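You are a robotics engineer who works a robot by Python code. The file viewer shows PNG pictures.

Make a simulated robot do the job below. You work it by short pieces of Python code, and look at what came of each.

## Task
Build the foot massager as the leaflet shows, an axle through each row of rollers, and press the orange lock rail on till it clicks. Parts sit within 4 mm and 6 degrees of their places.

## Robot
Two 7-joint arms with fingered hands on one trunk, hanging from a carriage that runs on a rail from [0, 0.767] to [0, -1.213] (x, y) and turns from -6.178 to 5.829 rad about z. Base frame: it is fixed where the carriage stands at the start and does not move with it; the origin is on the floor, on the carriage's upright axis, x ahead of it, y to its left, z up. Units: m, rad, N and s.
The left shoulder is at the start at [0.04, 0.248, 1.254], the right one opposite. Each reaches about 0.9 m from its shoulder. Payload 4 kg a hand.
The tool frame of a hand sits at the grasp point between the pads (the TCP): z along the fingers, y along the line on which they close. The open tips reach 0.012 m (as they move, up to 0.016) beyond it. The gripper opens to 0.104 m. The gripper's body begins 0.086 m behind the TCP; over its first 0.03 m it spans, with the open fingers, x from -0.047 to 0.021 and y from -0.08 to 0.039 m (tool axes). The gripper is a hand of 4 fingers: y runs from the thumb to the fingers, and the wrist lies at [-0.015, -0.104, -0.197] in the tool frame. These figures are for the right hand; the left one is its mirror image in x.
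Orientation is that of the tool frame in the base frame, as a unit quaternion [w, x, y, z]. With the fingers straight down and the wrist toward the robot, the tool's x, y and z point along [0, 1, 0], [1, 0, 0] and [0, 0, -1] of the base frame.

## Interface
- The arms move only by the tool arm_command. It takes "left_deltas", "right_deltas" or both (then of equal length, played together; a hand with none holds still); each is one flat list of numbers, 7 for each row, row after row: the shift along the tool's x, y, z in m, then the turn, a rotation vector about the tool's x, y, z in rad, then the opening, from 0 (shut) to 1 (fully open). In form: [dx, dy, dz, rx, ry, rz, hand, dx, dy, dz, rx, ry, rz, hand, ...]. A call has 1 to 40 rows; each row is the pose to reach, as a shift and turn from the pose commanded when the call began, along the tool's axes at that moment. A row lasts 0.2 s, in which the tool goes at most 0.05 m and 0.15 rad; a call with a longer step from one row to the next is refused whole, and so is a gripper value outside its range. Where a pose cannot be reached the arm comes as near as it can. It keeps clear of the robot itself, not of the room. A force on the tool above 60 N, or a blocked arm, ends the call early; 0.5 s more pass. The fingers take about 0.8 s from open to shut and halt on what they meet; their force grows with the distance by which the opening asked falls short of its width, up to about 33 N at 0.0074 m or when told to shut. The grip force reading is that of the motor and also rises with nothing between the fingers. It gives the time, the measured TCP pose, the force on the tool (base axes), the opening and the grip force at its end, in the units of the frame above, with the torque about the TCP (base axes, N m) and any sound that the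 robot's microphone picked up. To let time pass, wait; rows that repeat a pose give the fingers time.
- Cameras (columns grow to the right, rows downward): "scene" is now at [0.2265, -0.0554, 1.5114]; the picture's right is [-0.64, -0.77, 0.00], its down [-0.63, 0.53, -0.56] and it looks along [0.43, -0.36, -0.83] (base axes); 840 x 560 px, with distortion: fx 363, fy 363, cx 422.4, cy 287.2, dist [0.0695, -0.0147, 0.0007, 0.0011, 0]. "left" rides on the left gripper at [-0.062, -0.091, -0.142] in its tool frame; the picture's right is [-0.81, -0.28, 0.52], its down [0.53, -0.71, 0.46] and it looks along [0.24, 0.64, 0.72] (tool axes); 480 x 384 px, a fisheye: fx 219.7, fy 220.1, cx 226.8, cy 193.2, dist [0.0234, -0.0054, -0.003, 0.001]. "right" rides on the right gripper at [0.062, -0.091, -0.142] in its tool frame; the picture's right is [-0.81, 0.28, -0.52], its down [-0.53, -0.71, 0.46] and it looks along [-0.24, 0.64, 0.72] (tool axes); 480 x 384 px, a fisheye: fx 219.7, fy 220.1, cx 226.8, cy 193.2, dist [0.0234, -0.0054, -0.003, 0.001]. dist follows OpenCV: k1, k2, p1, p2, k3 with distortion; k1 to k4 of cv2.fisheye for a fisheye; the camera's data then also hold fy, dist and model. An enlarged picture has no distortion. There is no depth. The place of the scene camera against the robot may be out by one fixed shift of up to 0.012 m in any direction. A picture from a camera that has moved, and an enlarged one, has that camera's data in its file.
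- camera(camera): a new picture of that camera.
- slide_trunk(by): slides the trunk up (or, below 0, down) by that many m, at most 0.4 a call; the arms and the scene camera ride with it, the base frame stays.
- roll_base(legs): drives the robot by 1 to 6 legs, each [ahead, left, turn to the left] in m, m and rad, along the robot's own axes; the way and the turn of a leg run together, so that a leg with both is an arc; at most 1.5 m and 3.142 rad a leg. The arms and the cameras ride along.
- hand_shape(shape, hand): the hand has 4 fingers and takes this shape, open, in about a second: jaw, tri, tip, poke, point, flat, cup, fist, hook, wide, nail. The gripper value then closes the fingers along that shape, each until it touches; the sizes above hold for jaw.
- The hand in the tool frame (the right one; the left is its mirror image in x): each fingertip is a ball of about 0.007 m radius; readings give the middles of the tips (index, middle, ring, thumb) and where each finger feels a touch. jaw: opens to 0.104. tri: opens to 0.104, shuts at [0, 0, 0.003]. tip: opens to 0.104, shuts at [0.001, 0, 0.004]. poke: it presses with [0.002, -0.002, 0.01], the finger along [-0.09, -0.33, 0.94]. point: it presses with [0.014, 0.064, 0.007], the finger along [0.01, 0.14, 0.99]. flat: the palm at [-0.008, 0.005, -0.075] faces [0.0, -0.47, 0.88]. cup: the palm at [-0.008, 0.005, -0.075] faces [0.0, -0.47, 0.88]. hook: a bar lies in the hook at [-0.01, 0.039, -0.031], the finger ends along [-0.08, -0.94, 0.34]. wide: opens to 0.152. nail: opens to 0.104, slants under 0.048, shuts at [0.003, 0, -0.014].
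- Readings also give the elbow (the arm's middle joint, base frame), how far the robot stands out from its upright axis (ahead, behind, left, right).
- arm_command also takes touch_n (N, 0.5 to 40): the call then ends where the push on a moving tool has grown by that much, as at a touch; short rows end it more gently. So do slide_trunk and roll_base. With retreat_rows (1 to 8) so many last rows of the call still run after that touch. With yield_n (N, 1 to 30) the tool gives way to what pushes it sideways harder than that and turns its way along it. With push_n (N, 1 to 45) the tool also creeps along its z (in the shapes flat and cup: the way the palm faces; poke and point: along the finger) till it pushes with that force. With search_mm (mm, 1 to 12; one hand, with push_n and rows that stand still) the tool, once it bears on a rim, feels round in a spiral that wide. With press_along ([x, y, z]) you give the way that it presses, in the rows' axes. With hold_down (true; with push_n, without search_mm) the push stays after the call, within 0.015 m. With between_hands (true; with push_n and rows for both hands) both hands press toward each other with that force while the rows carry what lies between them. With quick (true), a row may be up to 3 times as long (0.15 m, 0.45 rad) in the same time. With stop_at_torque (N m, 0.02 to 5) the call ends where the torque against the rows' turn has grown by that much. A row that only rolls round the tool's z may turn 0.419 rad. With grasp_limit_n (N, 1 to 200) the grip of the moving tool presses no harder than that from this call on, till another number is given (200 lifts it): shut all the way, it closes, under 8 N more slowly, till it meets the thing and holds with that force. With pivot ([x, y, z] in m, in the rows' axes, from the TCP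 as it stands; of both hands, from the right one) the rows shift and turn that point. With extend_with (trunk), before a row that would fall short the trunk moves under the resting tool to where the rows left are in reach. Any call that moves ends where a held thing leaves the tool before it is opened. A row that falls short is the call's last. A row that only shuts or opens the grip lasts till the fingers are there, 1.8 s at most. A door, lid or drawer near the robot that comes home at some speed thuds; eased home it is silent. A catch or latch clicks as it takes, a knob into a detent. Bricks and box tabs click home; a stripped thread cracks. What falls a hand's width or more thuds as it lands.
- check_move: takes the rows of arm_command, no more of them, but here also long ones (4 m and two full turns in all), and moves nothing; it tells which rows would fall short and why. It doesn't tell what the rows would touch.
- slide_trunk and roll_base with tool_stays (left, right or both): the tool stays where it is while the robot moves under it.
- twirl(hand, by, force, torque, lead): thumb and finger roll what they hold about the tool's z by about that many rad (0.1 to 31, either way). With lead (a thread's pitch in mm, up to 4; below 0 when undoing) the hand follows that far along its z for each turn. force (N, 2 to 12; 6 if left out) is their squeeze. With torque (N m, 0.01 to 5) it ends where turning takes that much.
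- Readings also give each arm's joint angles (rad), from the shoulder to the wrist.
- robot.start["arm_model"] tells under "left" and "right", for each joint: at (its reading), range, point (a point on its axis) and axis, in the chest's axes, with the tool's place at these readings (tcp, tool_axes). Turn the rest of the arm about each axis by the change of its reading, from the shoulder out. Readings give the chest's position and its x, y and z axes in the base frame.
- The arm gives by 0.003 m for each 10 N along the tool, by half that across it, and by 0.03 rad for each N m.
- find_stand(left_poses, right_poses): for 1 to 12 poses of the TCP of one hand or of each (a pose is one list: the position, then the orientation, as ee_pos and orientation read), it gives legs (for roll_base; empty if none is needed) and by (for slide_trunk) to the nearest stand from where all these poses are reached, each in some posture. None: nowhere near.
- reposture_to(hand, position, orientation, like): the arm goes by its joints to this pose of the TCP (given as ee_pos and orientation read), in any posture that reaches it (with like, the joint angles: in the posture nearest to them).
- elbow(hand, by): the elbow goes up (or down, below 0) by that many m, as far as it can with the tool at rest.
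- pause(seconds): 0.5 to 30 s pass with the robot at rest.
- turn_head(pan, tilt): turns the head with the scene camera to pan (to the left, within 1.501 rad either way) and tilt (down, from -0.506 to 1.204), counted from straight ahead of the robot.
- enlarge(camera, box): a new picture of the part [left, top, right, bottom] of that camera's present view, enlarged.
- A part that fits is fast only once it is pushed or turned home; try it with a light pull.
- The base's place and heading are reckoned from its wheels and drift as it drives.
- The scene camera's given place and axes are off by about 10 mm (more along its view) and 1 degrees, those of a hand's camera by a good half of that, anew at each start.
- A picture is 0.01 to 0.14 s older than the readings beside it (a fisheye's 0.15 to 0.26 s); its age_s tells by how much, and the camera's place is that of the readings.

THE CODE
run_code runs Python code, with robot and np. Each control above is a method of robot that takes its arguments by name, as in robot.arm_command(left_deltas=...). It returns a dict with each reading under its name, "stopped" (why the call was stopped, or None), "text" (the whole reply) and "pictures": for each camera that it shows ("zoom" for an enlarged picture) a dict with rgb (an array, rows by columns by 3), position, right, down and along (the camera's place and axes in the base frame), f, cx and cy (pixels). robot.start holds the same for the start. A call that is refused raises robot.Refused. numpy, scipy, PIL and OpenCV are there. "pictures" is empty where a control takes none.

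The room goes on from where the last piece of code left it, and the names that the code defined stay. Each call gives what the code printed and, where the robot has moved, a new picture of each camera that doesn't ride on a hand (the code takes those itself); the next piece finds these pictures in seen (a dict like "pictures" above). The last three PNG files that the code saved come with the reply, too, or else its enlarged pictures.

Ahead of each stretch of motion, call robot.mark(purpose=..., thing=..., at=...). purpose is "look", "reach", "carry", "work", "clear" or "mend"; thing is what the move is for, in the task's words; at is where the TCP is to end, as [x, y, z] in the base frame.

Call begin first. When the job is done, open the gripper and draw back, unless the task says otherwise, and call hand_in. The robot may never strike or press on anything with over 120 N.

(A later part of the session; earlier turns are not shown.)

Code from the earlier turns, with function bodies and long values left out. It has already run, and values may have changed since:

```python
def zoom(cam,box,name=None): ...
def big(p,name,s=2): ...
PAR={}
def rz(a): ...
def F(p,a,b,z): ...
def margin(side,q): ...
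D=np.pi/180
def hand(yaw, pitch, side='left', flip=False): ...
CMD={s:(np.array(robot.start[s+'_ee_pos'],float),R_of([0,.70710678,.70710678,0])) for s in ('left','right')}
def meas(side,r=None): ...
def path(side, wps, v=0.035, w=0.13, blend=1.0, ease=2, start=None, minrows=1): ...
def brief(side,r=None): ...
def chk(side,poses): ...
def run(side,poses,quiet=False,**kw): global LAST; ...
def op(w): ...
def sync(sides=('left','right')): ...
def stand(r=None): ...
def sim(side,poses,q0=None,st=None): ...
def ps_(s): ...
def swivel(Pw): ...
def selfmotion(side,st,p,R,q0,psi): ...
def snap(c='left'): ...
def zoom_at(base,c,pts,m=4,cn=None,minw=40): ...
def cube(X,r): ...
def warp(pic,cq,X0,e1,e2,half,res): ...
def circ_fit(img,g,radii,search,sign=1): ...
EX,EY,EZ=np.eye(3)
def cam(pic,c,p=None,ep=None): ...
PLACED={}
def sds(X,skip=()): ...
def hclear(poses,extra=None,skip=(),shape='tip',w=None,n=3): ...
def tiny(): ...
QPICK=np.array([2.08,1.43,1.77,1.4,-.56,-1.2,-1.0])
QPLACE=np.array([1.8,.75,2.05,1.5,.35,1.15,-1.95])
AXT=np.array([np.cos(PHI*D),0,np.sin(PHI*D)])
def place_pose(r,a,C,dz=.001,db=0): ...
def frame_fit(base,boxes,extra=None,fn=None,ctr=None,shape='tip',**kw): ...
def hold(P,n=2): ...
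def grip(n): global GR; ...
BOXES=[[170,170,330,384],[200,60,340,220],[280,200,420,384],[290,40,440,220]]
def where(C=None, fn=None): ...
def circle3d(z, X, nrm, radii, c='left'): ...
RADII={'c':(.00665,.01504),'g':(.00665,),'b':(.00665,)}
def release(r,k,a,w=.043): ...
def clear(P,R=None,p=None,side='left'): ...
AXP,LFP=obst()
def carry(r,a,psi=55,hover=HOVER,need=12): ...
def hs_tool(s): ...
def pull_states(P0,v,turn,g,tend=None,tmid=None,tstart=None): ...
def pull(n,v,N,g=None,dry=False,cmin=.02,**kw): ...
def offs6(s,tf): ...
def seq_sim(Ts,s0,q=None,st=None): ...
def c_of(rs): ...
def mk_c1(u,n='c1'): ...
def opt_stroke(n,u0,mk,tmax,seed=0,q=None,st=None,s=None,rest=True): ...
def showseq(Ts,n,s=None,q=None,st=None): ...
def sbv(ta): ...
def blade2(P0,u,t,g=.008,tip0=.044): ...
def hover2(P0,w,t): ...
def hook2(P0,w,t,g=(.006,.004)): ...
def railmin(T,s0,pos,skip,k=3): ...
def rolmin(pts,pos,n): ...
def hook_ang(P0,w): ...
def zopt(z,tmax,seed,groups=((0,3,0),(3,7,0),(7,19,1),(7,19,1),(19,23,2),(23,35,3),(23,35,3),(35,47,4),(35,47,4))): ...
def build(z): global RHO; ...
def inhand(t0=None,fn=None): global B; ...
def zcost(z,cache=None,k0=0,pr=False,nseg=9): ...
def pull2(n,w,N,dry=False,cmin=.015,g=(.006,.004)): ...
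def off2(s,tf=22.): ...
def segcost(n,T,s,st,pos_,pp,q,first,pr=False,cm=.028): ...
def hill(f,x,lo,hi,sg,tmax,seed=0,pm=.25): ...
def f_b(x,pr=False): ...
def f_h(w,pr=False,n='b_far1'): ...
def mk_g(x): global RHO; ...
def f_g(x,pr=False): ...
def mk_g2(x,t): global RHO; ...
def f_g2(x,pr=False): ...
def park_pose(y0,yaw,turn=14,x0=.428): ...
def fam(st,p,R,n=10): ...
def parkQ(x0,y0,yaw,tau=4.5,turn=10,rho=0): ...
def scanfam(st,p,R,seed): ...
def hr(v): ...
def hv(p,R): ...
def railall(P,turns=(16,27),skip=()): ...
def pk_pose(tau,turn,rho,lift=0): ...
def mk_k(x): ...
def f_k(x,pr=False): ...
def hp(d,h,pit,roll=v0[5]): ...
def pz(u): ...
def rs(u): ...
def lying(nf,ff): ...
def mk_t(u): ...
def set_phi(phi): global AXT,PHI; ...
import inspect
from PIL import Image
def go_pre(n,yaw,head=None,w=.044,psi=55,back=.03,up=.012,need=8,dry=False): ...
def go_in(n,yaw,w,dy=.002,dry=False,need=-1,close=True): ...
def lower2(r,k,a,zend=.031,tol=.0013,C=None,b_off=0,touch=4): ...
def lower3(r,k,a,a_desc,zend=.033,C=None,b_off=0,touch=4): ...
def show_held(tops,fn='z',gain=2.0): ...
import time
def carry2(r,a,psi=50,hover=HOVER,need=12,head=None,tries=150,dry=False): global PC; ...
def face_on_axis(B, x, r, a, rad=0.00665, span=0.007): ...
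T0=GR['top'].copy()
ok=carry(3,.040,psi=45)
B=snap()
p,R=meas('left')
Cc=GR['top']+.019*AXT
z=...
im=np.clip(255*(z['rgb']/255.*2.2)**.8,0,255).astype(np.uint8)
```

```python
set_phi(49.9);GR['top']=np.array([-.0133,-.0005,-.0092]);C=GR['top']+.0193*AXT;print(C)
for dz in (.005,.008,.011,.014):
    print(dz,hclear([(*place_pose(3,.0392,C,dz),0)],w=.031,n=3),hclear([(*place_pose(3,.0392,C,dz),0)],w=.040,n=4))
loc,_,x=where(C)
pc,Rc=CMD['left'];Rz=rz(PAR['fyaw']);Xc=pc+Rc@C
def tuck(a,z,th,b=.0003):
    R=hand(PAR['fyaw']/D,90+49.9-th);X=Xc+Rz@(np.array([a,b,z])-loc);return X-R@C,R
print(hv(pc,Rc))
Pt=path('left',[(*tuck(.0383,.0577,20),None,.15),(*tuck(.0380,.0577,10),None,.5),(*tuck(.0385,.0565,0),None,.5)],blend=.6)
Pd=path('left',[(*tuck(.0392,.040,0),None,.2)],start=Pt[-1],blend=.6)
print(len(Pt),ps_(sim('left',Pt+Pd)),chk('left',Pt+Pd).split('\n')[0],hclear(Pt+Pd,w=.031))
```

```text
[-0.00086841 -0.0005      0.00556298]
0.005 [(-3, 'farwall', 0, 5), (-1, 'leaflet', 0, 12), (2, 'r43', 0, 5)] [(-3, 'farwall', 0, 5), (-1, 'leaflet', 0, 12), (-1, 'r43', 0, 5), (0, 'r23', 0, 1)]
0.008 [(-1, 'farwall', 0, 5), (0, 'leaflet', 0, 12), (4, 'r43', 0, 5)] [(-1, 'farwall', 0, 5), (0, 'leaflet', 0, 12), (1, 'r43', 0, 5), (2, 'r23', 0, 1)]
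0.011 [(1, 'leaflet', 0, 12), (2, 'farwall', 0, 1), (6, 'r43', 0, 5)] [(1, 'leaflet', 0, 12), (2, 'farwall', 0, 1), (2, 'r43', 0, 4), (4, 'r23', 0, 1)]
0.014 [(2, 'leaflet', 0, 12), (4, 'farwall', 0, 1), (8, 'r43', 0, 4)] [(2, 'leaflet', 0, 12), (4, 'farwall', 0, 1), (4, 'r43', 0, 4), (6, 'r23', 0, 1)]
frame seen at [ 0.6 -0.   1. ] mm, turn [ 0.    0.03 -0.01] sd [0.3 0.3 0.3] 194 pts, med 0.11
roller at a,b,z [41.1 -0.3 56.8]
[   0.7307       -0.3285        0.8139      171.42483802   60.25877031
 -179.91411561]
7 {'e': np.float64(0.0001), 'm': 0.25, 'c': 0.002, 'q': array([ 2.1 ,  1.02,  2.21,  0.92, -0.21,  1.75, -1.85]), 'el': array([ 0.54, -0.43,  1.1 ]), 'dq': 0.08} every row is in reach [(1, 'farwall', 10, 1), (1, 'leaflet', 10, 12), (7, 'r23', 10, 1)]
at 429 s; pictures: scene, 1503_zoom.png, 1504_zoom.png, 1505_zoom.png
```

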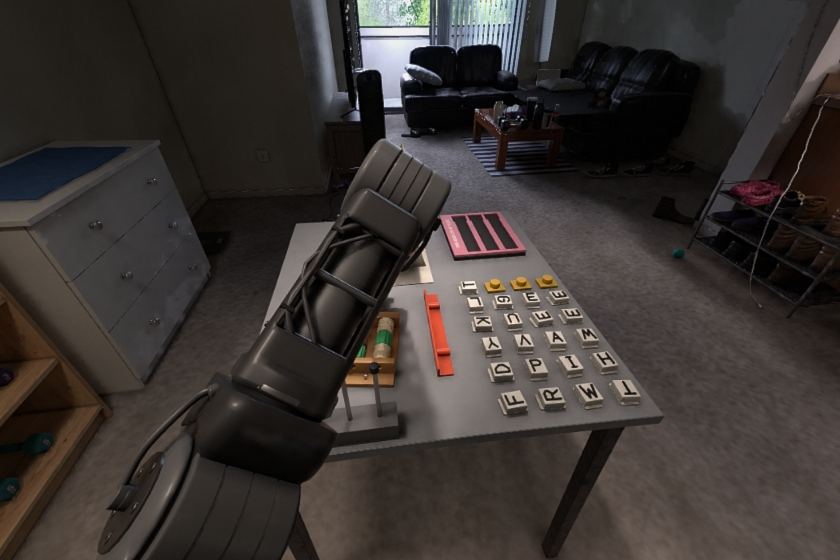

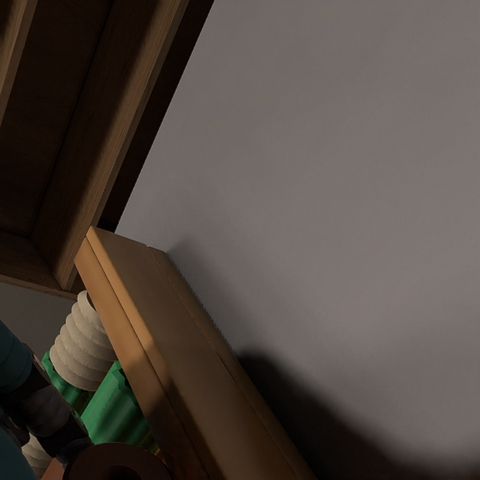

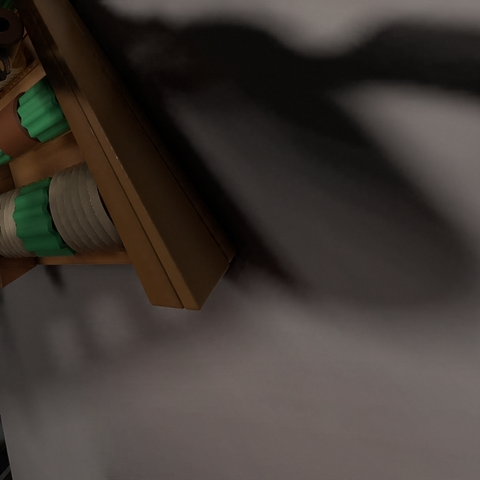

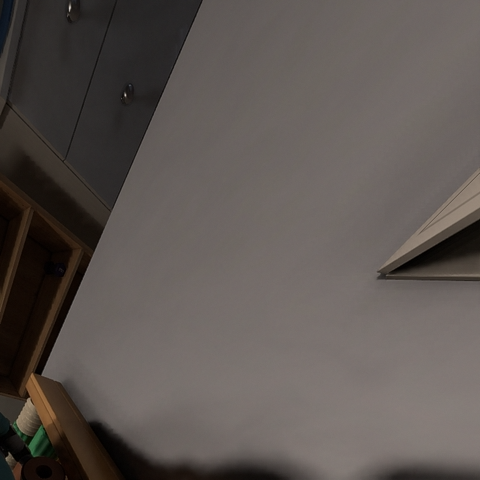

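```python
for th in (0,3,5,7,10):
    Pt=path('left',[(*tuck(.0378,.0577,20),None,.15),(*tuck(.0376,.0577,max(th,12)),None,.5),(*tuck(.0380,.0565,th),None,.5)],blend=.6)
    Pd=path('left',[(*tuck(.0388,.039,th),None,.2)],start=Pt[-1],blend=.6)
    s=sim('left',Pt+Pd);print(th,ps_(s),hclear(Pt+Pd,w=.031))
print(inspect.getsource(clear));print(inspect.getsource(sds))
tiny()
```

```text
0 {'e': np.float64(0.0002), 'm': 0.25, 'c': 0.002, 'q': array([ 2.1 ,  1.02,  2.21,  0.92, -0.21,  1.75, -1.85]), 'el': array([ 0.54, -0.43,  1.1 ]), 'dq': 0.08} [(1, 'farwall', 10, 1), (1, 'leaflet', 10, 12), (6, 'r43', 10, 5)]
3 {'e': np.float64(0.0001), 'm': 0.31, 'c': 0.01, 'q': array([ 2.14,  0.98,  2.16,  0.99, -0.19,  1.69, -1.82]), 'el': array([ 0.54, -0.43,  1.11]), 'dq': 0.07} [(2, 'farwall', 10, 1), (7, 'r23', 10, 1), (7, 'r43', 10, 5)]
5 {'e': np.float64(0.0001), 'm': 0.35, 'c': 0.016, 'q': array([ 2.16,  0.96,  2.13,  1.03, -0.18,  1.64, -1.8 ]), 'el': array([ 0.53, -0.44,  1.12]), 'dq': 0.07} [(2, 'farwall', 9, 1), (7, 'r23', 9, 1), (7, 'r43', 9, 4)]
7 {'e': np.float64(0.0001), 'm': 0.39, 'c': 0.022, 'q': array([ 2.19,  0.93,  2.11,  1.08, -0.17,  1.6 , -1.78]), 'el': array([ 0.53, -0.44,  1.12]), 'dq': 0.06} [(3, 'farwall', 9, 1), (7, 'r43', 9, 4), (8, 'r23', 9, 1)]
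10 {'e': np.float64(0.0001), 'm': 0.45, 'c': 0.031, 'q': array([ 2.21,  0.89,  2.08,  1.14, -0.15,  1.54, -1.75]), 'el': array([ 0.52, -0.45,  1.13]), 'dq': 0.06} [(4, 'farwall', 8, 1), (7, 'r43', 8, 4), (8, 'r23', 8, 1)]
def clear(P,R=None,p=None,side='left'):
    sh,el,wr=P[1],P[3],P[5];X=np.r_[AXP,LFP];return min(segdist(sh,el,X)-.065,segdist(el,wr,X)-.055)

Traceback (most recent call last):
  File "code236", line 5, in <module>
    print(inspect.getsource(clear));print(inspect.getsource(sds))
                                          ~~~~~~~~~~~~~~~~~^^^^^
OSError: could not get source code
at 429 s; pictures: none, as the robot has not moved
```

```python
Pt=path('left',[(*tuck(.0378,.0580,20),None,.12),(*tuck(.0374,.0578,12),None,.45),(*tuck(.0376,.0545,6),None,.45)],blend=.6)
robot.mark(purpose='mend',thing='brown roller in row 3',at=tuck(.0383,.040,6)[0].tolist())
ok=run('left',hold(Pt,2),touch_n=4)
def held_pose(ph0):
    B=snap();p,R=meas('left');ax=np.array([np.cos(ph0*D),0,np.sin(ph0*D)]);X=p+R@(C-.0193*ax);z=zoom_at(B,'left',cube(X,.022),m=0);cq=cam(z,'left')
    e1=R@EY;e2=R@np.cross(ax,EY);img,g=warp(z,cq,X,e1,e2,.017,.00015);s,a,b,r=circ_fit(img,g,[.0064,.0067],.007)
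    X2,nn,e2_=circle3d(z,X+a*e1+b*e2,-R@ax,RADII['b']);n_t=-R.T@nn;T=R.T@(X2-p)
    print('score',round(s,3),'centre',((T+.0193*n_t)*1000).round(1),'phi',round(np.degrees(np.arctan2(n_t[2],n_t[0])),1),'res',round(e2_,3))
    Image.fromarray(np.clip(255*(z['rgb']/255.*2.2)**.8,0,255).astype(np.uint8)).resize((800,800),Image.LANCZOS).save('z.png')
held_pose(50)
loc2,_,x=where(C);big(snap(),'l')
```

```text
t430.9 stop=None pos=[ 0.7279 -0.3278  0.8129] err=[-0.7 -0.2  1.9] rerr=[ 0.1  0.  -0. ] F=[0.1, 0.9, 0.4] w=0.0294 g=14.9 q=[2.208, 0.911, 2.073, 1.082, -0.168, 1.63, -1.813] el=[0.5256, -0.441, 1.1319] chest=[-0.0009, -0.2644, 1.0372]
    ['left_touch: [[-0.0009, 0.0175, 0.0037], -, -, [-0.0021, -0.0182, 0.0052]]', "left joints allow a turn about the tool's z of: [1.222, -0.349]"]
score 0.054 centre [-1.6  0.8  6.3] phi 49.5 res 0.029
frame seen at [0.8 0.3 1.1] mm, turn [ 0.06 -0.07  0.  ] sd [0.5 0.3 0.3] 208 pts, med 0.1
roller at a,b,z [36.8 -0.3 56.4]
at 431 s; pictures: scene, z.png, l.png
```

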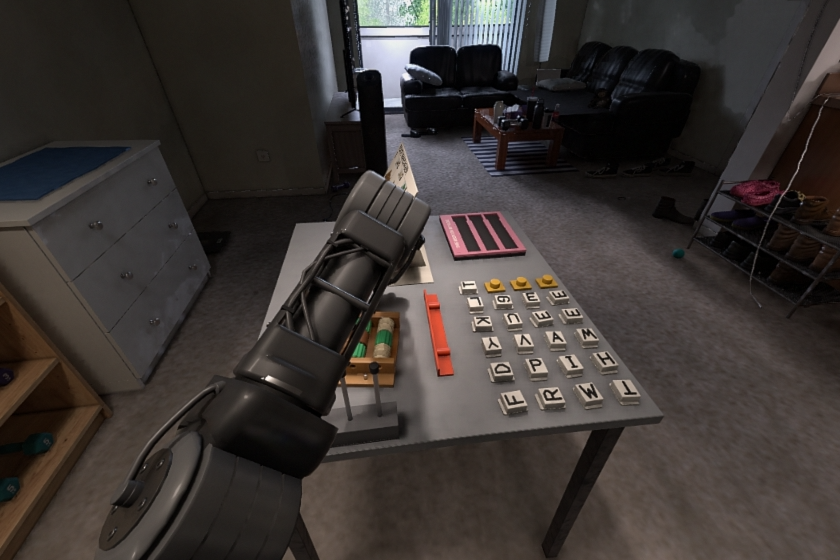

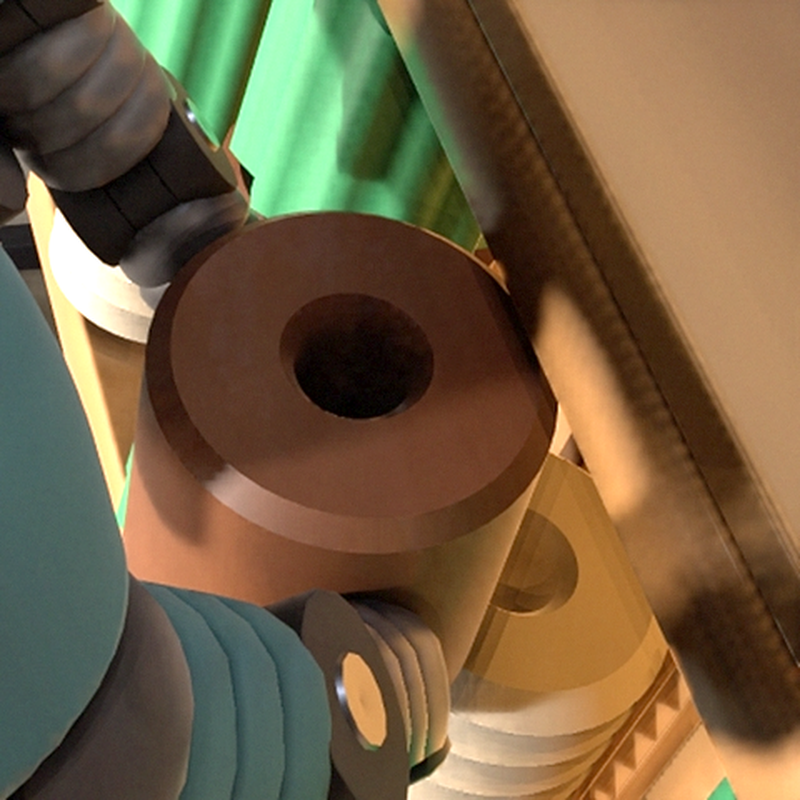

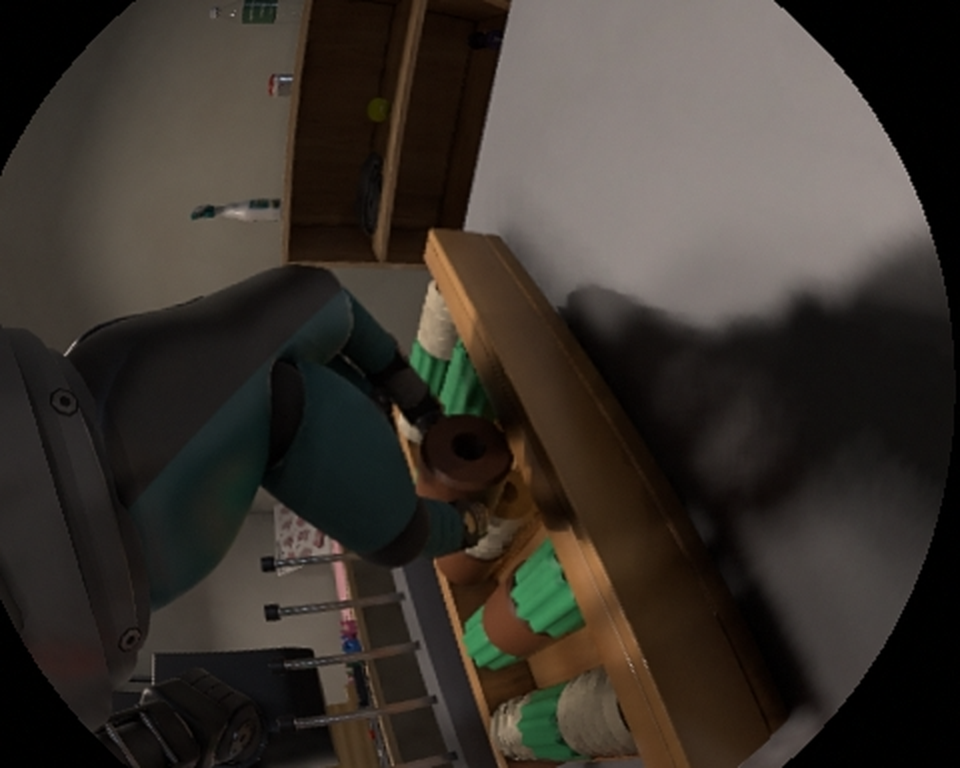

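```python
pc,Rc=CMD['left']
P=path('left',[(pc+Rz@(np.array([.0378,.0002,.050])-loc2),Rc),(pc+Rz@(np.array([.0383,.0002,.0395])-loc2),Rc)],v=.008,blend=.6)
robot.mark(purpose='carry',thing='brown roller to row 3',at=P[-1][0].tolist())
ok=run('left',hold(P,2),touch_n=4)
loc3,_,x=where(C);big(snap(),'l')
Z=zoom('left',[190,180,300,290]);Image.fromarray(np.clip(255*(Z['rgb']/255.*2.2)**.8,0,255).astype(np.uint8)).resize((800,800),Image.LANCZOS).save('z.png')
```

```text
t432.3 stop=None pos=[ 0.7296 -0.3274  0.7942] err=[-0.5 -0.1  0.2] rerr=[ 0.1  0.  -0. ] F=[0.8, 0.1, -0.9] w=0.0294 g=15.1 q=[2.162, 0.942, 2.122, 1.051, -0.168, 1.621, -1.796] el=[0.5322, -0.441, 1.119] chest=[-0.0009, -0.2644, 1.0372]
    ['left_touch: [[-0.0016, 0.0167, 0.0037], -, -, [-0.0026, -0.0175, 0.0038]]', "left joints allow a turn about the tool's z of: [1.222, -0.349]"]
frame seen at [ 0.  -0.6  2.1] mm, turn [ 0.06 -0.09  0.01] sd [0.7 0.4 0.3] 145 pts, med 0.08
roller at a,b,z [39.   1.3 36.6]
at 432 s; pictures: scene, l.png, z.png
```

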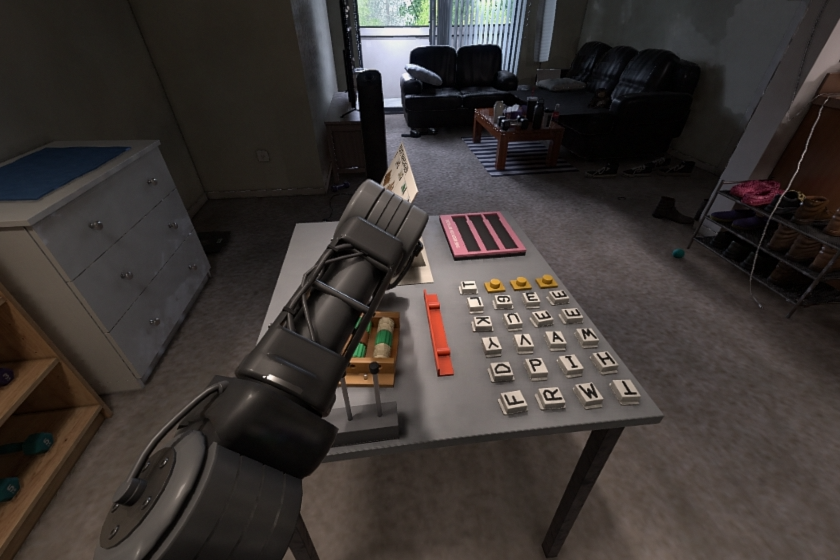

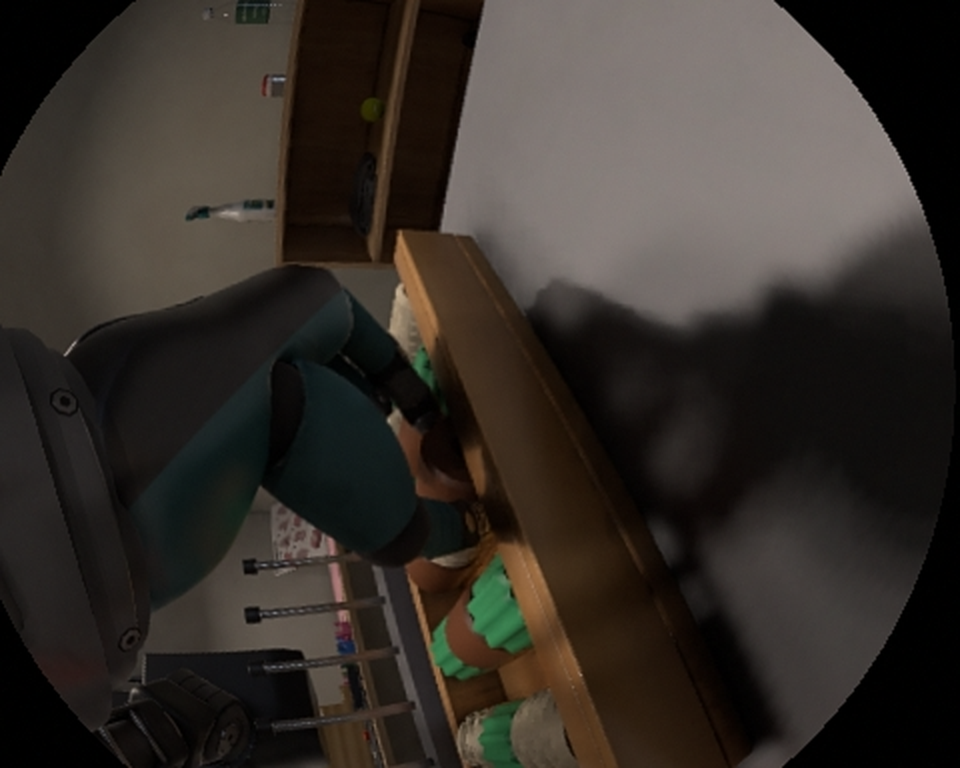

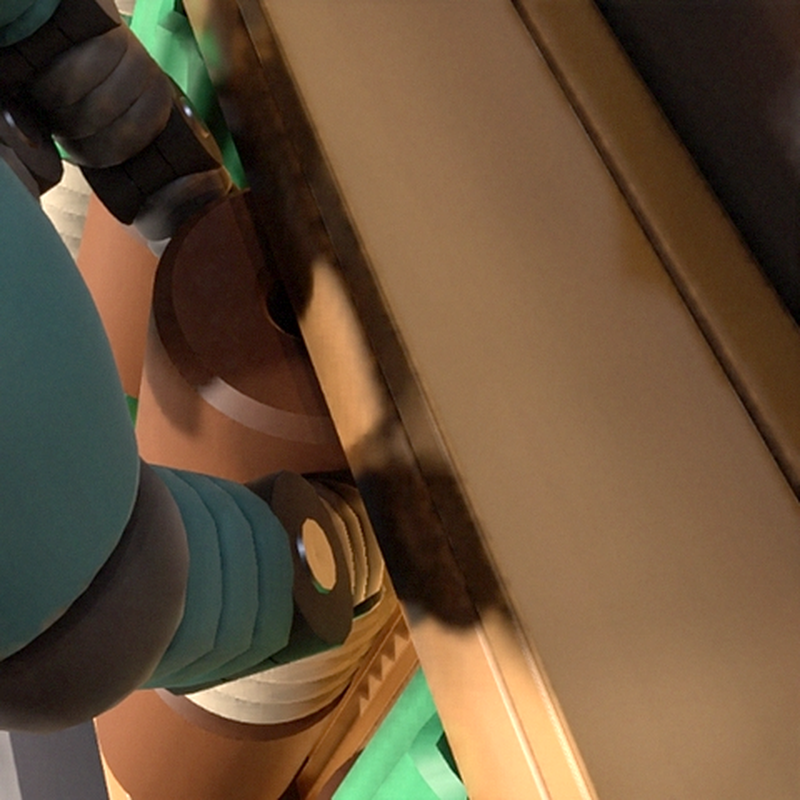

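```python
release(3,3,.039,w=.041)
brief('left');big(snap(),'l')
Z=zoom('left',[190,180,300,290]);Image.fromarray(np.clip(255*(Z['rgb']/255.*2.2)**.8,0,255).astype(np.uint8)).resize((800,800),Image.LANCZOS).save('z.png')
print({k:round(float(v),4) for k,v in PAR.items() if not k[0] in 'cgb' or len(k)<2 or 'x' not in k and 'y' not in k})
print(AXP)
```

```text
t433.5 stop=None pos=[ 0.7296 -0.3275  0.7943] err=[-0.3 -0.1  0.2] rerr=[ 0.1  0.  -0. ] F=[-0.2, -0.7, -0.1] w=0.0407 g=0.0 q=[2.162, 0.942, 2.122, 1.051, -0.168, 1.621, -1.796] el=[0.5322, -0.441, 1.119] chest=[-0.0009, -0.2644, 1.0373]
    ["left joints allow a turn about the tool's z of: [1.222, -0.349]"]
{'scene0_t0': -0.0034, 'scene0_r0': -0.0199, 'scene0_t1': -0.0075, 'scene0_r1': 0.0012, 'scene0_t2': -0.0186, 'scene0_r2': 0.0054, 'left_t0': -0.0011, 'left_r0': 0.001, 'left_t1': -0.001, 'left_r1': 0.0015, 'left_t2': 0.0029, 'left_r2': 0.0022, 'right_t0': -0.0002, 'right_r0': -0.0047, 'right_t1': -0.0046, 'right_r1': -0.0105, 'right_t2': 0.0076, 'right_r2': -0.0023, 'zt': 0.7508, 'fx': 0.6875, 'fy': -0.3222, 'fyaw': -0.1509, 'Lh': 0.1338, 'G': 0.0606, 'Tn': 0.0135, 'Tf': 0.0195, 'Hb': 0.0118, 'Hw': 0.0437, 'Le': 0.0995, 'Hh': 0.0324, 'P': 0.0521, 'pa': 0.0868, 'pb': 0.0781, 'ph': 0.0225, 'Hr': 0.039, 'hx': 0.4843, 'hy': -0.3121, 'hyaw': -0.0008, 'hP': 0.05, 'hH': 0.0401, 'aH': 0.166, 'hL': 0.1297, 'hW': 0.0242, 'rx': 0.6255, 'ry': -0.534, 'ryaw': 0.1567, 'rL': 0.1338, 'rW': 0.0119, 'rH': 0.0339, 'ribb': 0.0145, 'ribh': 0.0151, 'tc_x': 1.3281, 'tc_y': -0.1426, 'tc_z': 0.7496, 'lf_x': 1.328, 'lf_y': -0.3788, 'lf_z': 0.7551, 'e0_x': -0.0011, 'e0_y': 0.0012, 'e0_a': 0.0011, 'v0_t0': -0.0005, 'v0_r0': 0.0022, 'v0_t1': -0.0001, 'v0_r1': 0.0015, 'v0_t2': -0.0004, 'v0_r2': -0.0005, 'vA_t0': -0.0005, 'vA_r0': -0.0005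, 'vA_t1': -0.0001, 'vA_r1': 0.0006, 'vA_t2': -0.0001, 'vA_r2': 0.0002, 'vB_t0': -0.0001, 'vB_r0': 0.0002, 'vB_t1': 0.0004, 'vB_r1': -0.0001, 'vB_t2': -0.0004, 'vB_r2': -0.0001, 'vC_t0': 0.0001, 'vC_r0': 0.0, 'vC_t1': 0.0, 'vC_r1': -0.0008, 'vC_t2': 0.0009, 'vC_r2': 0.0002, 'vD_t0': 0.0006, 'vD_r0': 0.0007, 'vD_t1': -0.0, 'vD_r1': -0.0005, 'vD_t2': -0.0002, 'vD_r2': -0.0002, 'vE_t0': -0.0001, 'vE_r0': 0.001, 'vE_t1': -0.0004, 'vE_r1': -0.0027, 'vE_t2': 0.0002, 'vE_r2': 0.0003, 'held_x': 0.8982, 'held_y': -0.1929}
[[ 0.48438654 -0.21211054  0.91187617]
 [ 0.48438654 -0.21211054  0.87187617]
 [ 0.48438654 -0.21211054  0.83187617]
 [ 0.48438654 -0.21211054  0.79187617]
 [ 0.4843474  -0.26209404  0.91187617]
 [ 0.4843474  -0.26209404  0.87187617]
 [ 0.4843474  -0.26209404  0.83187617]
 [ 0.4843474  -0.26209404  0.79187617]
 [ 0.48430827 -0.31207755  0.91187617]
 [ 0.48430827 -0.31207755  0.87187617]
 [ 0.48430827 -0.31207755  0.83187617]
 [ 0.48430827 -0.31207755  0.79187617]
 [ 0.48426913 -0.36206105  0.91187617]
 [ 0.48426913 -0.36206105  0.87187617]
 [ 0.48426913 -0.36206105  0.83187617]
 [ 0.48426913 -0.36206105  0.79187617]
 [ 0.48422999 -0.41204455  0.91187617]
 [ 0.48422999 -0.41204455  0.87187617]
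 [ 0.48422999 -0.41204455  0.83187617]
 [ 0.48422999 -0.41204455  0.79187617]]
at 434 s; pictures: scene, l.png, z.png
```

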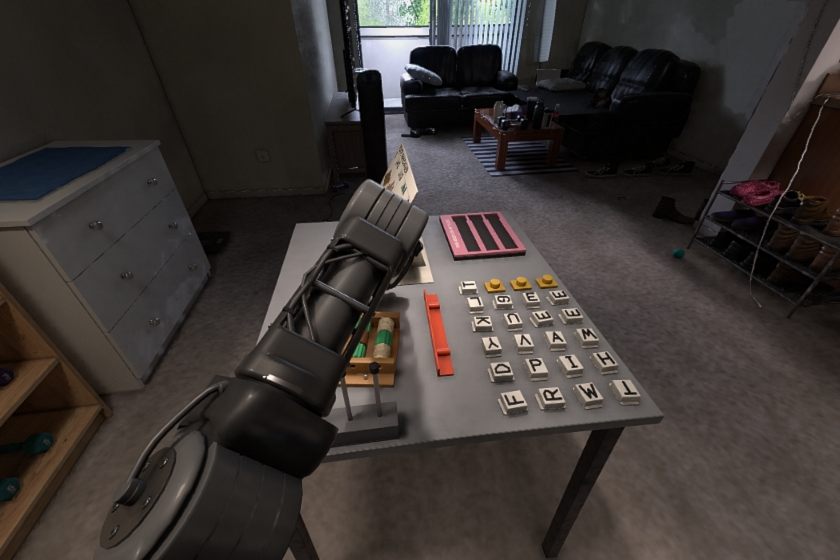

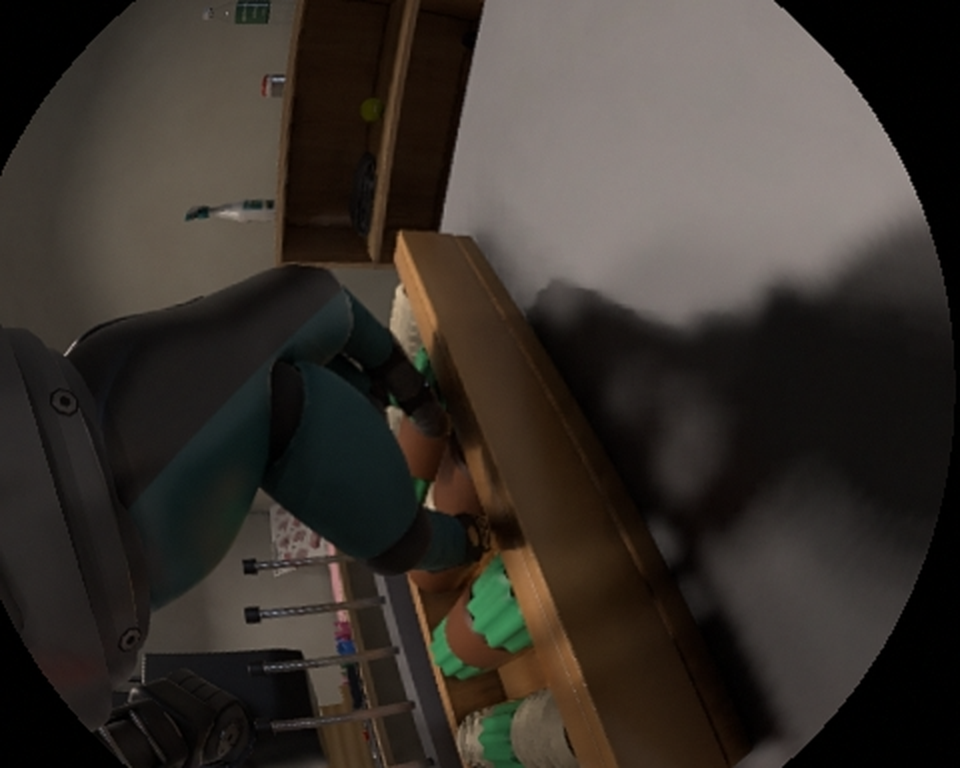

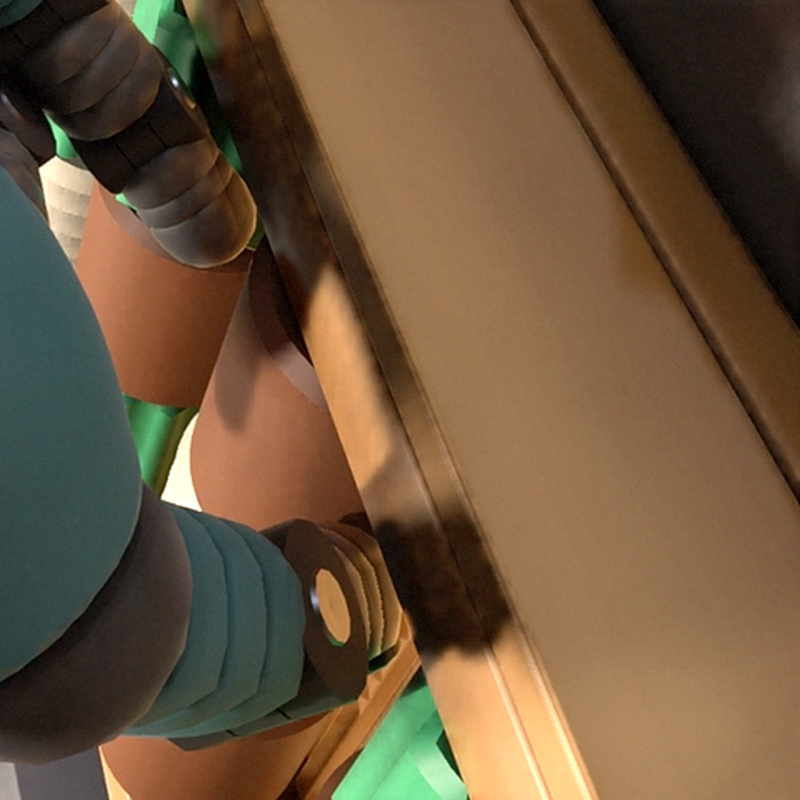

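```python
AXP0=AXP.copy();zt=PAR['zt']
AXY=[AXP0[4*i,1] for i in range(5)];AXX=.4843
def set_axles(remaining):
    global AXP
    AXP=np.concatenate([AXP0[4*i:4*i+4] for i in remaining]) if remaining else np.array([[0,5.,0]])
def keyposes(i,psi_,yaw,fx=.765,fy=-.333):
    yr=fy+(2-i)*.052;wall=fx-.0741
    return [('g',np.array([AXX,AXY[i],.845]),hand(yaw,90+psi_)),('l',np.array([AXX,AXY[i],.90]),hand(yaw,90+psi_)),
            ('s',np.array([wall-.092,yr,zt+.0324]),hand(0,psi_)),('e',np.array([wall-.008,yr,zt+.0324]),hand(0,psi_))]
def bestpost(st,p,R,seeds=(QPICK,QPLACE),psis=(10,30,50,70,90)):
    out=[]
    for sd_ in seeds:
        for ps in psis:
            q,e,P=selfmotion('left',st,p,R,sd_,ps)
            if e<1e-3 and clear(P)>.02: out.append((round(float(margin('left',q)),2),round(swivel(P)),round(clear(P),3),q.round(2).tolist()))
        if out: break
    return max(out) if out else None
h=stand()[1];t0=time.time()
for ys in (-.265,-.15,-.4):
  for zs in (1.12,1.22,1.32):
    row=[]
    for i in (4,0):
        set_axles(list(range(i)))
        for nm,p,R in keyposes(i,60,0):
            b=bestpost((ys,h,zs),p,R,seeds=(QPLACE,) if nm in 'gl' else (QPICK,QPLACE));row.append((nm,b[:2] if b else None))
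    print(ys,zs,row,round(time.time()-t0))
set_axles(range(5))
```

```text
-0.265 1.12 [('g', (0.37, 50)), ('l', (0.36, 30)), ('s', (0.21, 50)), ('e', (0.38, 70)), ('g', (0.56, 30)), ('l', (0.5, 70)), ('s', (0.09, 90)), ('e', (0.33, 90))] 1
-0.265 1.22 [('g', (0.32, 70)), ('l', (0.29, 70)), ('s', (0.22, 70)), ('e', (0.32, 70)), ('g', (0.39, 10)), ('l', (0.5, 30)), ('s', (0.25, 10)), ('e', (0.39, 10))] 2
-0.265 1.32 [('g', (0.18, 90)), ('l', (0.27, 70)), ('s', (0.0, -75)), ('e', (0.0, -68)), ('g', (0.12, 90)), ('l', (0.32, 10)), ('s', (0.07, -12)), ('e', (0.0, -7))] 2
-0.15 1.12 [('g', (0.14, 50)), ('l', (0.17, 30)), ('s', (0.21, 50)), ('e', (0.33, 70)), ('g', (0.47, 70)), ('l', (0.52, 50)), ('s', (0.2, 70)), ('e', (0.43, 70))] 3
-0.15 1.22 [('g', (0.17, 50)), ('l', (0.17, 50)), ('s', (0.17, 70)), ('e', (0.4, 70)), ('g', (0.34, 90)), ('l', (0.42, 70)), ('s', (0.17, 90)), ('e', (0.42, 90))] 4
-0.15 1.32 [('g', (0.09, 70)), ('l', (0.1, 50)), ('s', (0.27, 70)), ('e', (0.42, 90)), ('g', (0.29, 90)), ('l', (0.35, 90)), ('s', (0.01, -44)), ('e', (0.01, -38))] 4
-0.4 1.12 [('g', (0.52, 70)), ('l', (0.53, 70)), ('s', (0.15, 90)), ('e', (0.38, 90)), ('g', (0.62, 50)), ('l', (0.56, 50)), ('s', (0.14, 90)), ('e', (0.37, 90))] 5
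-0.4 1.22 [('g', (0.4, 90)), ('l', (0.44, 90)), ('s', (0.01, 1)), ('e', (0.36, 90)), ('g', (0.39, 30)), ('l', (0.63, 50)), ('s', (0.26, 30)), ('e', (0.44, 30))] 6
-0.4 1.32 [('g', (0.22, 90)), ('l', (0.32, 90)), ('s', (0.07, -33)), ('e', (0.06, -27)), ('g', (0.03, 22)), ('l', (0.59, 30)), ('s', (0.04, 26)), ('e', (0.04, 21))] 7
at 434 s; pictures: none, as the robot has not moved
```

```python
for ys,zs,ps_a in ((-.2644,1.17,60),(-.2644,1.17,66),(-.30,1.17,66)):
    print('stand',ys,zs,'psi',ps_a)
    for i in (4,2,0):
        set_axles(list(range(i)))
        for nm,p,R in keyposes(i,ps_a,0):
            if nm=='l':continue
            o=[]
            for ps in (30,50,70):
                q,e,P=selfmotion('left',(ys,h,zs),p,R,QPLACE,ps);o.append(f"{round(swivel(P))} m{margin('left',q):.2f} c{min(clear(P),.99):.2f} "+(' '.join(f'{v:.1f}' for v in q)))
            print(i,nm,' | '.join(o))
set_axles(range(5))
```

```text
stand -0.2644 1.17 psi 60
4 g 30 m0.15 c0.17 2.0 0.6 2.4 1.7 0.2 1.5 -1.7 | 50 m0.28 c0.17 1.8 0.4 2.3 1.7 0.5 1.6 -1.9 | 70 m0.30 c0.16 1.5 0.2 2.1 1.7 0.7 1.7 -2.1
4 s 33 m0.01 c0.13 1.9 0.2 2.6 2.0 -0.6 0.4 0.3 | 50 m0.14 c0.13 1.8 -0.0 2.4 2.0 0.2 0.4 -0.4 | 70 m0.18 c0.13 1.6 -0.2 2.2 2.0 0.9 0.5 -1.0
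4 e 30 m0.07 c0.15 2.0 0.4 2.5 1.8 -0.7 0.5 0.2 | 50 m0.21 c0.15 1.8 0.2 2.4 1.8 0.0 0.4 -0.4 | 70 m0.39 c0.15 1.5 0.0 2.2 1.8 0.8 0.5 -1.0
2 g 30 m0.28 c0.17 2.1 0.7 2.3 1.8 0.0 1.3 -1.7 | 50 m0.32 c0.17 1.8 0.6 2.2 1.8 0.3 1.4 -2.0 | 70 m0.41 c0.17 1.6 0.4 2.2 1.8 0.6 1.5 -2.2
2 s 30 m0.06 c0.12 2.0 0.5 2.5 2.2 -1.6 0.4 1.1 | 50 m0.13 c0.12 1.8 0.2 2.4 2.2 -1.0 0.1 0.7 | 70 m0.24 c0.12 1.6 -0.0 2.3 2.2 1.5 0.2 -1.6
2 e 30 m0.17 c0.14 2.0 0.6 2.4 2.0 -1.4 0.4 0.7 | 50 m0.23 c0.14 1.8 0.4 2.3 2.0 -0.5 0.1 -0.0 | 70 m0.34 c0.14 1.6 0.2 2.2 2.0 1.2 0.3 -1.5
0 g 30 m0.48 c0.24 2.2 0.9 2.1 1.9 -0.2 1.2 -1.8 | 50 m0.39 c0.24 1.9 0.8 2.2 1.9 0.2 1.2 -2.1 | 70 m0.39 c0.24 1.6 0.6 2.2 1.9 0.5 1.2 -2.3
0 s 30 m0.20 c0.38 2.1 0.8 2.3 2.3 0.9 -0.6 -1.7 | 50 m0.18 c0.38 1.8 0.6 2.4 2.3 0.6 -0.4 -1.2 | 70 m0.19 c0.38 1.6 0.3 2.4 2.3 -0.2 -0.3 -0.2
0 e 30 m0.36 c0.30 2.2 0.8 2.2 2.1 1.1 -0.4 -2.0 | 50 m0.29 c0.30 1.8 0.6 2.3 2.1 0.7 -0.2 -1.4 | 70 m0.31 c0.30 1.6 0.4 2.3 2.1 -0.7 -0.2 0.2
stand -0.2644 1.17 psi 66
4 g 30 m0.12 c0.17 1.9 0.6 2.4 1.6 0.2 1.6 -1.7 | 50 m0.25 c0.17 1.7 0.4 2.3 1.6 0.4 1.7 -2.0 | 70 m0.22 c0.16 1.5 0.3 2.2 1.6 0.7 1.8 -2.2
4 s 30 m0.03 c0.13 2.0 0.3 2.5 2.0 -0.5 0.4 0.1 | 50 m0.17 c0.13 1.8 0.0 2.4 2.0 0.3 0.4 -0.6 | 70 m0.22 c0.13 1.6 -0.2 2.2 2.0 1.0 0.6 -1.1
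4 e 30 m0.10 c0.16 2.0 0.4 2.5 1.8 -0.5 0.5 -0.1 | 50 m0.24 c0.16 1.8 0.2 2.3 1.8 0.2 0.5 -0.7 | 70 m0.42 c0.16 1.6 0.1 2.1 1.8 0.8 0.6 -1.1
2 g 30 m0.23 c0.18 2.0 0.8 2.3 1.7 0.0 1.4 -1.8 | 50 m0.28 c0.18 1.8 0.6 2.3 1.7 0.3 1.4 -2.0 | 70 m0.37 c0.18 1.5 0.4 2.2 1.7 0.6 1.5 -2.3
2 s 30 m0.11 c0.13 2.1 0.5 2.5 2.2 -1.4 0.3 0.7 | 50 m0.18 c0.13 1.8 0.2 2.4 2.2 0.2 0.1 -0.6 | 70 m0.29 c0.13 1.6 0.0 2.3 2.2 1.4 0.3 -1.7
2 e 30 m0.21 c0.15 2.1 0.6 2.4 2.0 -1.1 0.3 0.3 | 50 m0.27 c0.15 1.8 0.4 2.3 2.0 0.1 0.2 -0.7 | 70 m0.37 c0.15 1.6 0.2 2.2 2.0 1.1 0.4 -1.6
0 g 30 m0.42 c0.23 2.2 1.0 2.1 1.8 -0.2 1.3 -1.8 | 50 m0.34 c0.23 1.8 0.8 2.2 1.8 0.1 1.2 -2.1 | 70 m0.35 c0.23 1.5 0.6 2.2 1.8 0.4 1.3 -2.3
0 s 30 m0.22 c0.37 2.2 0.8 2.3 2.3 1.0 -0.4 -1.8 | 50 m0.22 c0.37 1.9 0.6 2.3 2.3 0.5 -0.2 -1.1 | 70 m0.22 c0.37 1.6 0.3 2.3 2.3 -0.7 -0.3 0.2
0 e 30 m0.41 c0.29 2.2 0.8 2.2 2.1 1.3 -0.3 -2.3 | 50 m0.34 c0.29 1.9 0.6 2.2 2.1 0.6 -0.1 -1.4 | 70 m0.35 c0.29 1.6 0.5 2.2 2.1 -1.3 -0.2 0.7
stand -0.3 1.17 psi 66
4 g 30 m0.15 c0.17 2.0 0.7 2.4 1.7 0.1 1.5 -1.8 | 50 m0.26 c0.17 1.7 0.5 2.3 1.7 0.4 1.6 -2.0 | 70 m0.31 c0.17 1.5 0.3 2.2 1.7 0.6 1.7 -2.2
4 s 30 m0.05 c0.13 2.0 0.3 2.5 2.1 -0.7 0.4 0.2 | 50 m0.17 c0.13 1.8 0.1 2.4 2.1 0.3 0.3 -0.7 | 70 m0.27 c0.13 1.6 -0.1 2.2 2.1 1.1 0.5 -1.3
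4 e 30 m0.14 c0.16 2.0 0.5 2.4 1.9 -0.7 0.4 -0.0 | 50 m0.25 c0.16 1.8 0.3 2.3 1.9 0.2 0.4 -0.7 | 70 m0.40 c0.16 1.6 0.1 2.2 1.9 0.9 0.5 -1.2
2 g 30 m0.29 c0.18 2.1 0.8 2.3 1.8 -0.0 1.3 -1.8 | 50 m0.30 c0.18 1.8 0.7 2.3 1.8 0.2 1.4 -2.1 | 70 m0.36 c0.18 1.5 0.5 2.2 1.8 0.5 1.5 -2.3
2 s 30 m0.16 c0.13 2.1 0.6 2.4 2.2 1.4 -0.3 -2.1 | 50 m0.19 c0.13 1.8 0.3 2.4 2.2 1.1 -0.0 -1.6 | 70 m0.27 c0.13 1.6 0.1 2.3 2.2 -1.4 -0.3 1.1
2 e 30 m0.27 c0.15 2.1 0.7 2.3 2.0 -1.3 0.3 0.5 | 50 m0.29 c0.15 1.8 0.5 2.3 2.0 -0.0 0.1 -0.7 | 70 m0.36 c0.15 1.6 0.3 2.2 2.0 1.3 0.3 -1.8
0 g 30 m0.52 c0.23 2.3 1.0 2.0 1.8 -0.3 1.2 -1.8 | 50 m0.37 c0.23 1.8 0.9 2.2 1.8 0.1 1.2 -2.1 | 70 m0.34 c0.23 1.5 0.7 2.2 1.8 0.4 1.3 -2.4
0 s 30 m0.21 c0.37 2.3 0.9 2.1 2.3 0.8 -0.5 -1.8 | 50 m0.21 c0.37 1.9 0.7 2.3 2.3 0.4 -0.3 -1.2 | 70 m0.21 c0.37 1.6 0.5 2.3 2.3 -0.4 -0.3 -0.2
0 e 30 m0.45 c0.29 2.3 0.9 2.1 2.1 1.1 -0.3 -2.2 | 50 m0.38 c0.29 1.9 0.7 2.2 2.1 0.4 -0.1 -1.2 | 70 m0.35 c0.29 1.6 0.6 2.2 2.1 -1.0 -0.3 0.3
at 434 s; pictures: none, as the robot has not moved
```

```python
p,R=meas('left')
robot.mark(purpose='clear',thing='brown roller',at=(p+[0,0,.12]).tolist())
LAST=robot.slide_trunk(by=.12);sync();brief('left')
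B=snap();big(B,'l');x=frame_fit(B,BOXES)
```

```text
t435.6 stop=None pos=[ 0.7297 -0.3267  0.9134] err=[0. 0. 0.] rerr=[0. 0. 0.] F=[0.3, 0.9, 0.1] w=0.0414 g=0.1 q=[2.164, 0.948, 2.129, 1.047, -0.175, 1.623, -1.789] el=[0.5315, -0.4385, 1.2374] chest=[-0.0008, -0.2641, 1.1572]
frame seen at [0.6 0.4 1. ] mm, turn [ 0.03  0.   -0.1 ] sd [0.2 0.4 0.3] 325 pts, med 0.05
at 436 s; pictures: scene, l.png
```

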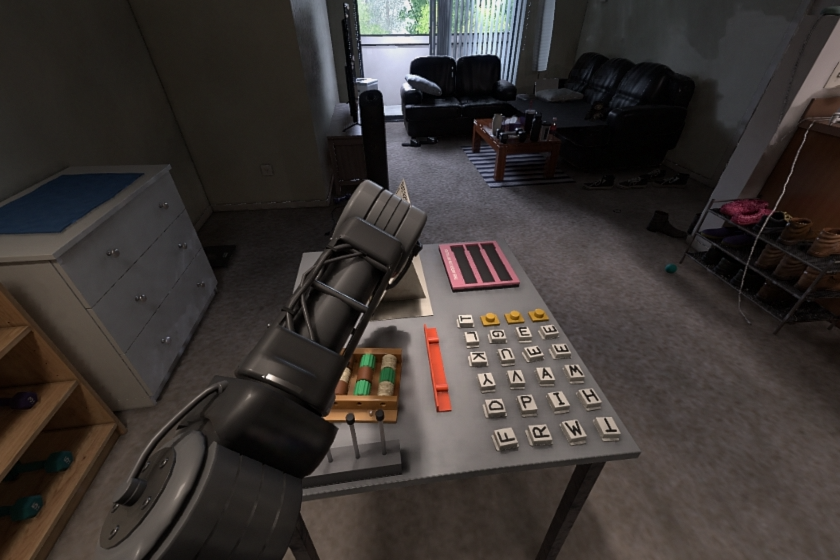

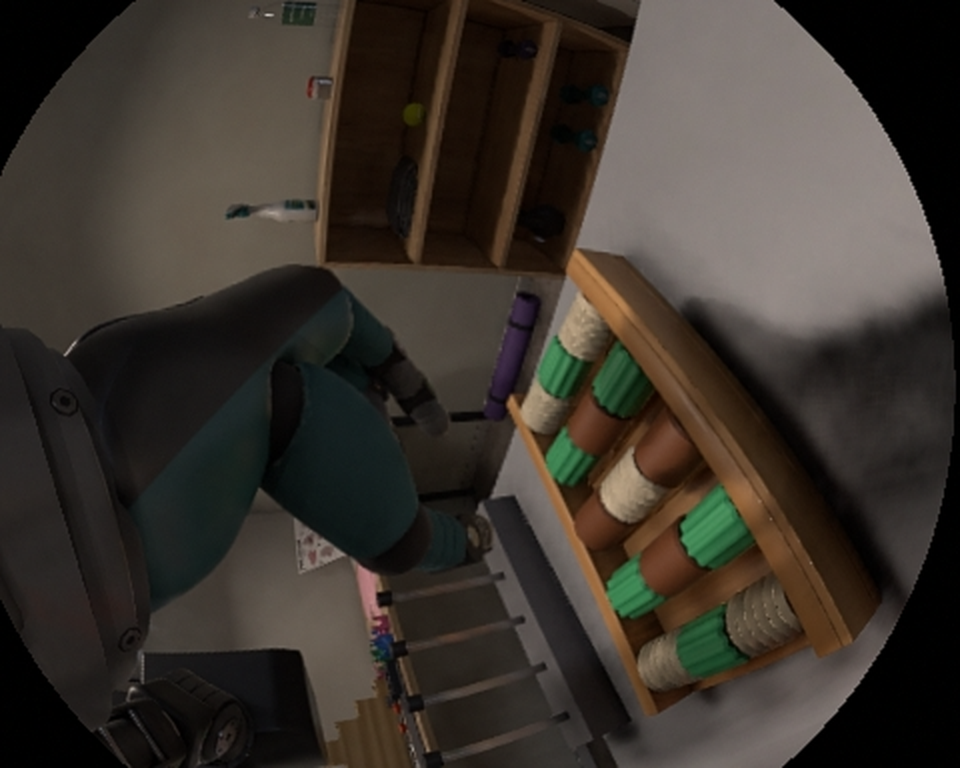

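```python
Z=zoom('left',[240,120,440,360]);Image.fromarray(np.clip(255*(Z['rgb']/255.*1.8)**.8,0,255).astype(np.uint8)).resize((900,1080),Image.LANCZOS).save('z.png')
set_phi(33)
pc,Rc=CMD['left'];wv=.07
Rp=hand(0,88)
# thumb (at -y) meets the wall first
yc=F(PAR,-.0741,0,0)[1];xw=lambda y:F(PAR,-.0741,0,0)[0]+(y-yc)*np.tan(-PAR['fyaw'])
x0=xw(yc-.043)-.009-.009;print(yc,xw(yc-.043),xw(yc+.042),x0)
p0=np.array([x0,yc,zt+.0245+.0035])
P1=path('left',[(np.array([.66,-.318,.88]),hand(-4,108),op(wv)),(p0+[0,0,.05],Rp,op(wv)),(p0,Rp,op(wv),.5)])
p1=np.array([.688-.0075,yc-.013,p0[2]])
P2=path('left',[(p1,Rp,op(wv))],v=.007,start=P1[-1],blend=.6)
s=sim('left',P1+P2);print(len(P1),len(P2),ps_(s),swivel(s['T'][-1][2]),hclear(P1,n=5),chk('left',P1+P2))
```

```text
-0.3110844817380659 0.6077303085525206 0.6206577116127044 0.5897303085525206
11 14 {'e': np.float64(0.0001), 'm': 0.31, 'c': 0.05, 'q': array([ 2.01,  0.61,  2.2 ,  1.81,  0.1 ,  0.55, -1.15]), 'el': array([ 0.46, -0.53,  1.25]), 'dq': 0.19} 39.287841962951816 [(3, 'base', 10, 4), (7, 'nearwall', 10, 5), (15, 'table', 10, 4), (23, 'r41', 10, 5), (34, 'r31', 9, 4)] every row is in reach
left fingertips at the last pose, as now bent (base frame): [[0.681, -0.297, 0.776], [0.671, -0.327, 0.827], [0.654, -0.331, 0.835], [0.681, -0.352, 0.777]]
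at 436 s; pictures: scene, z.png
```

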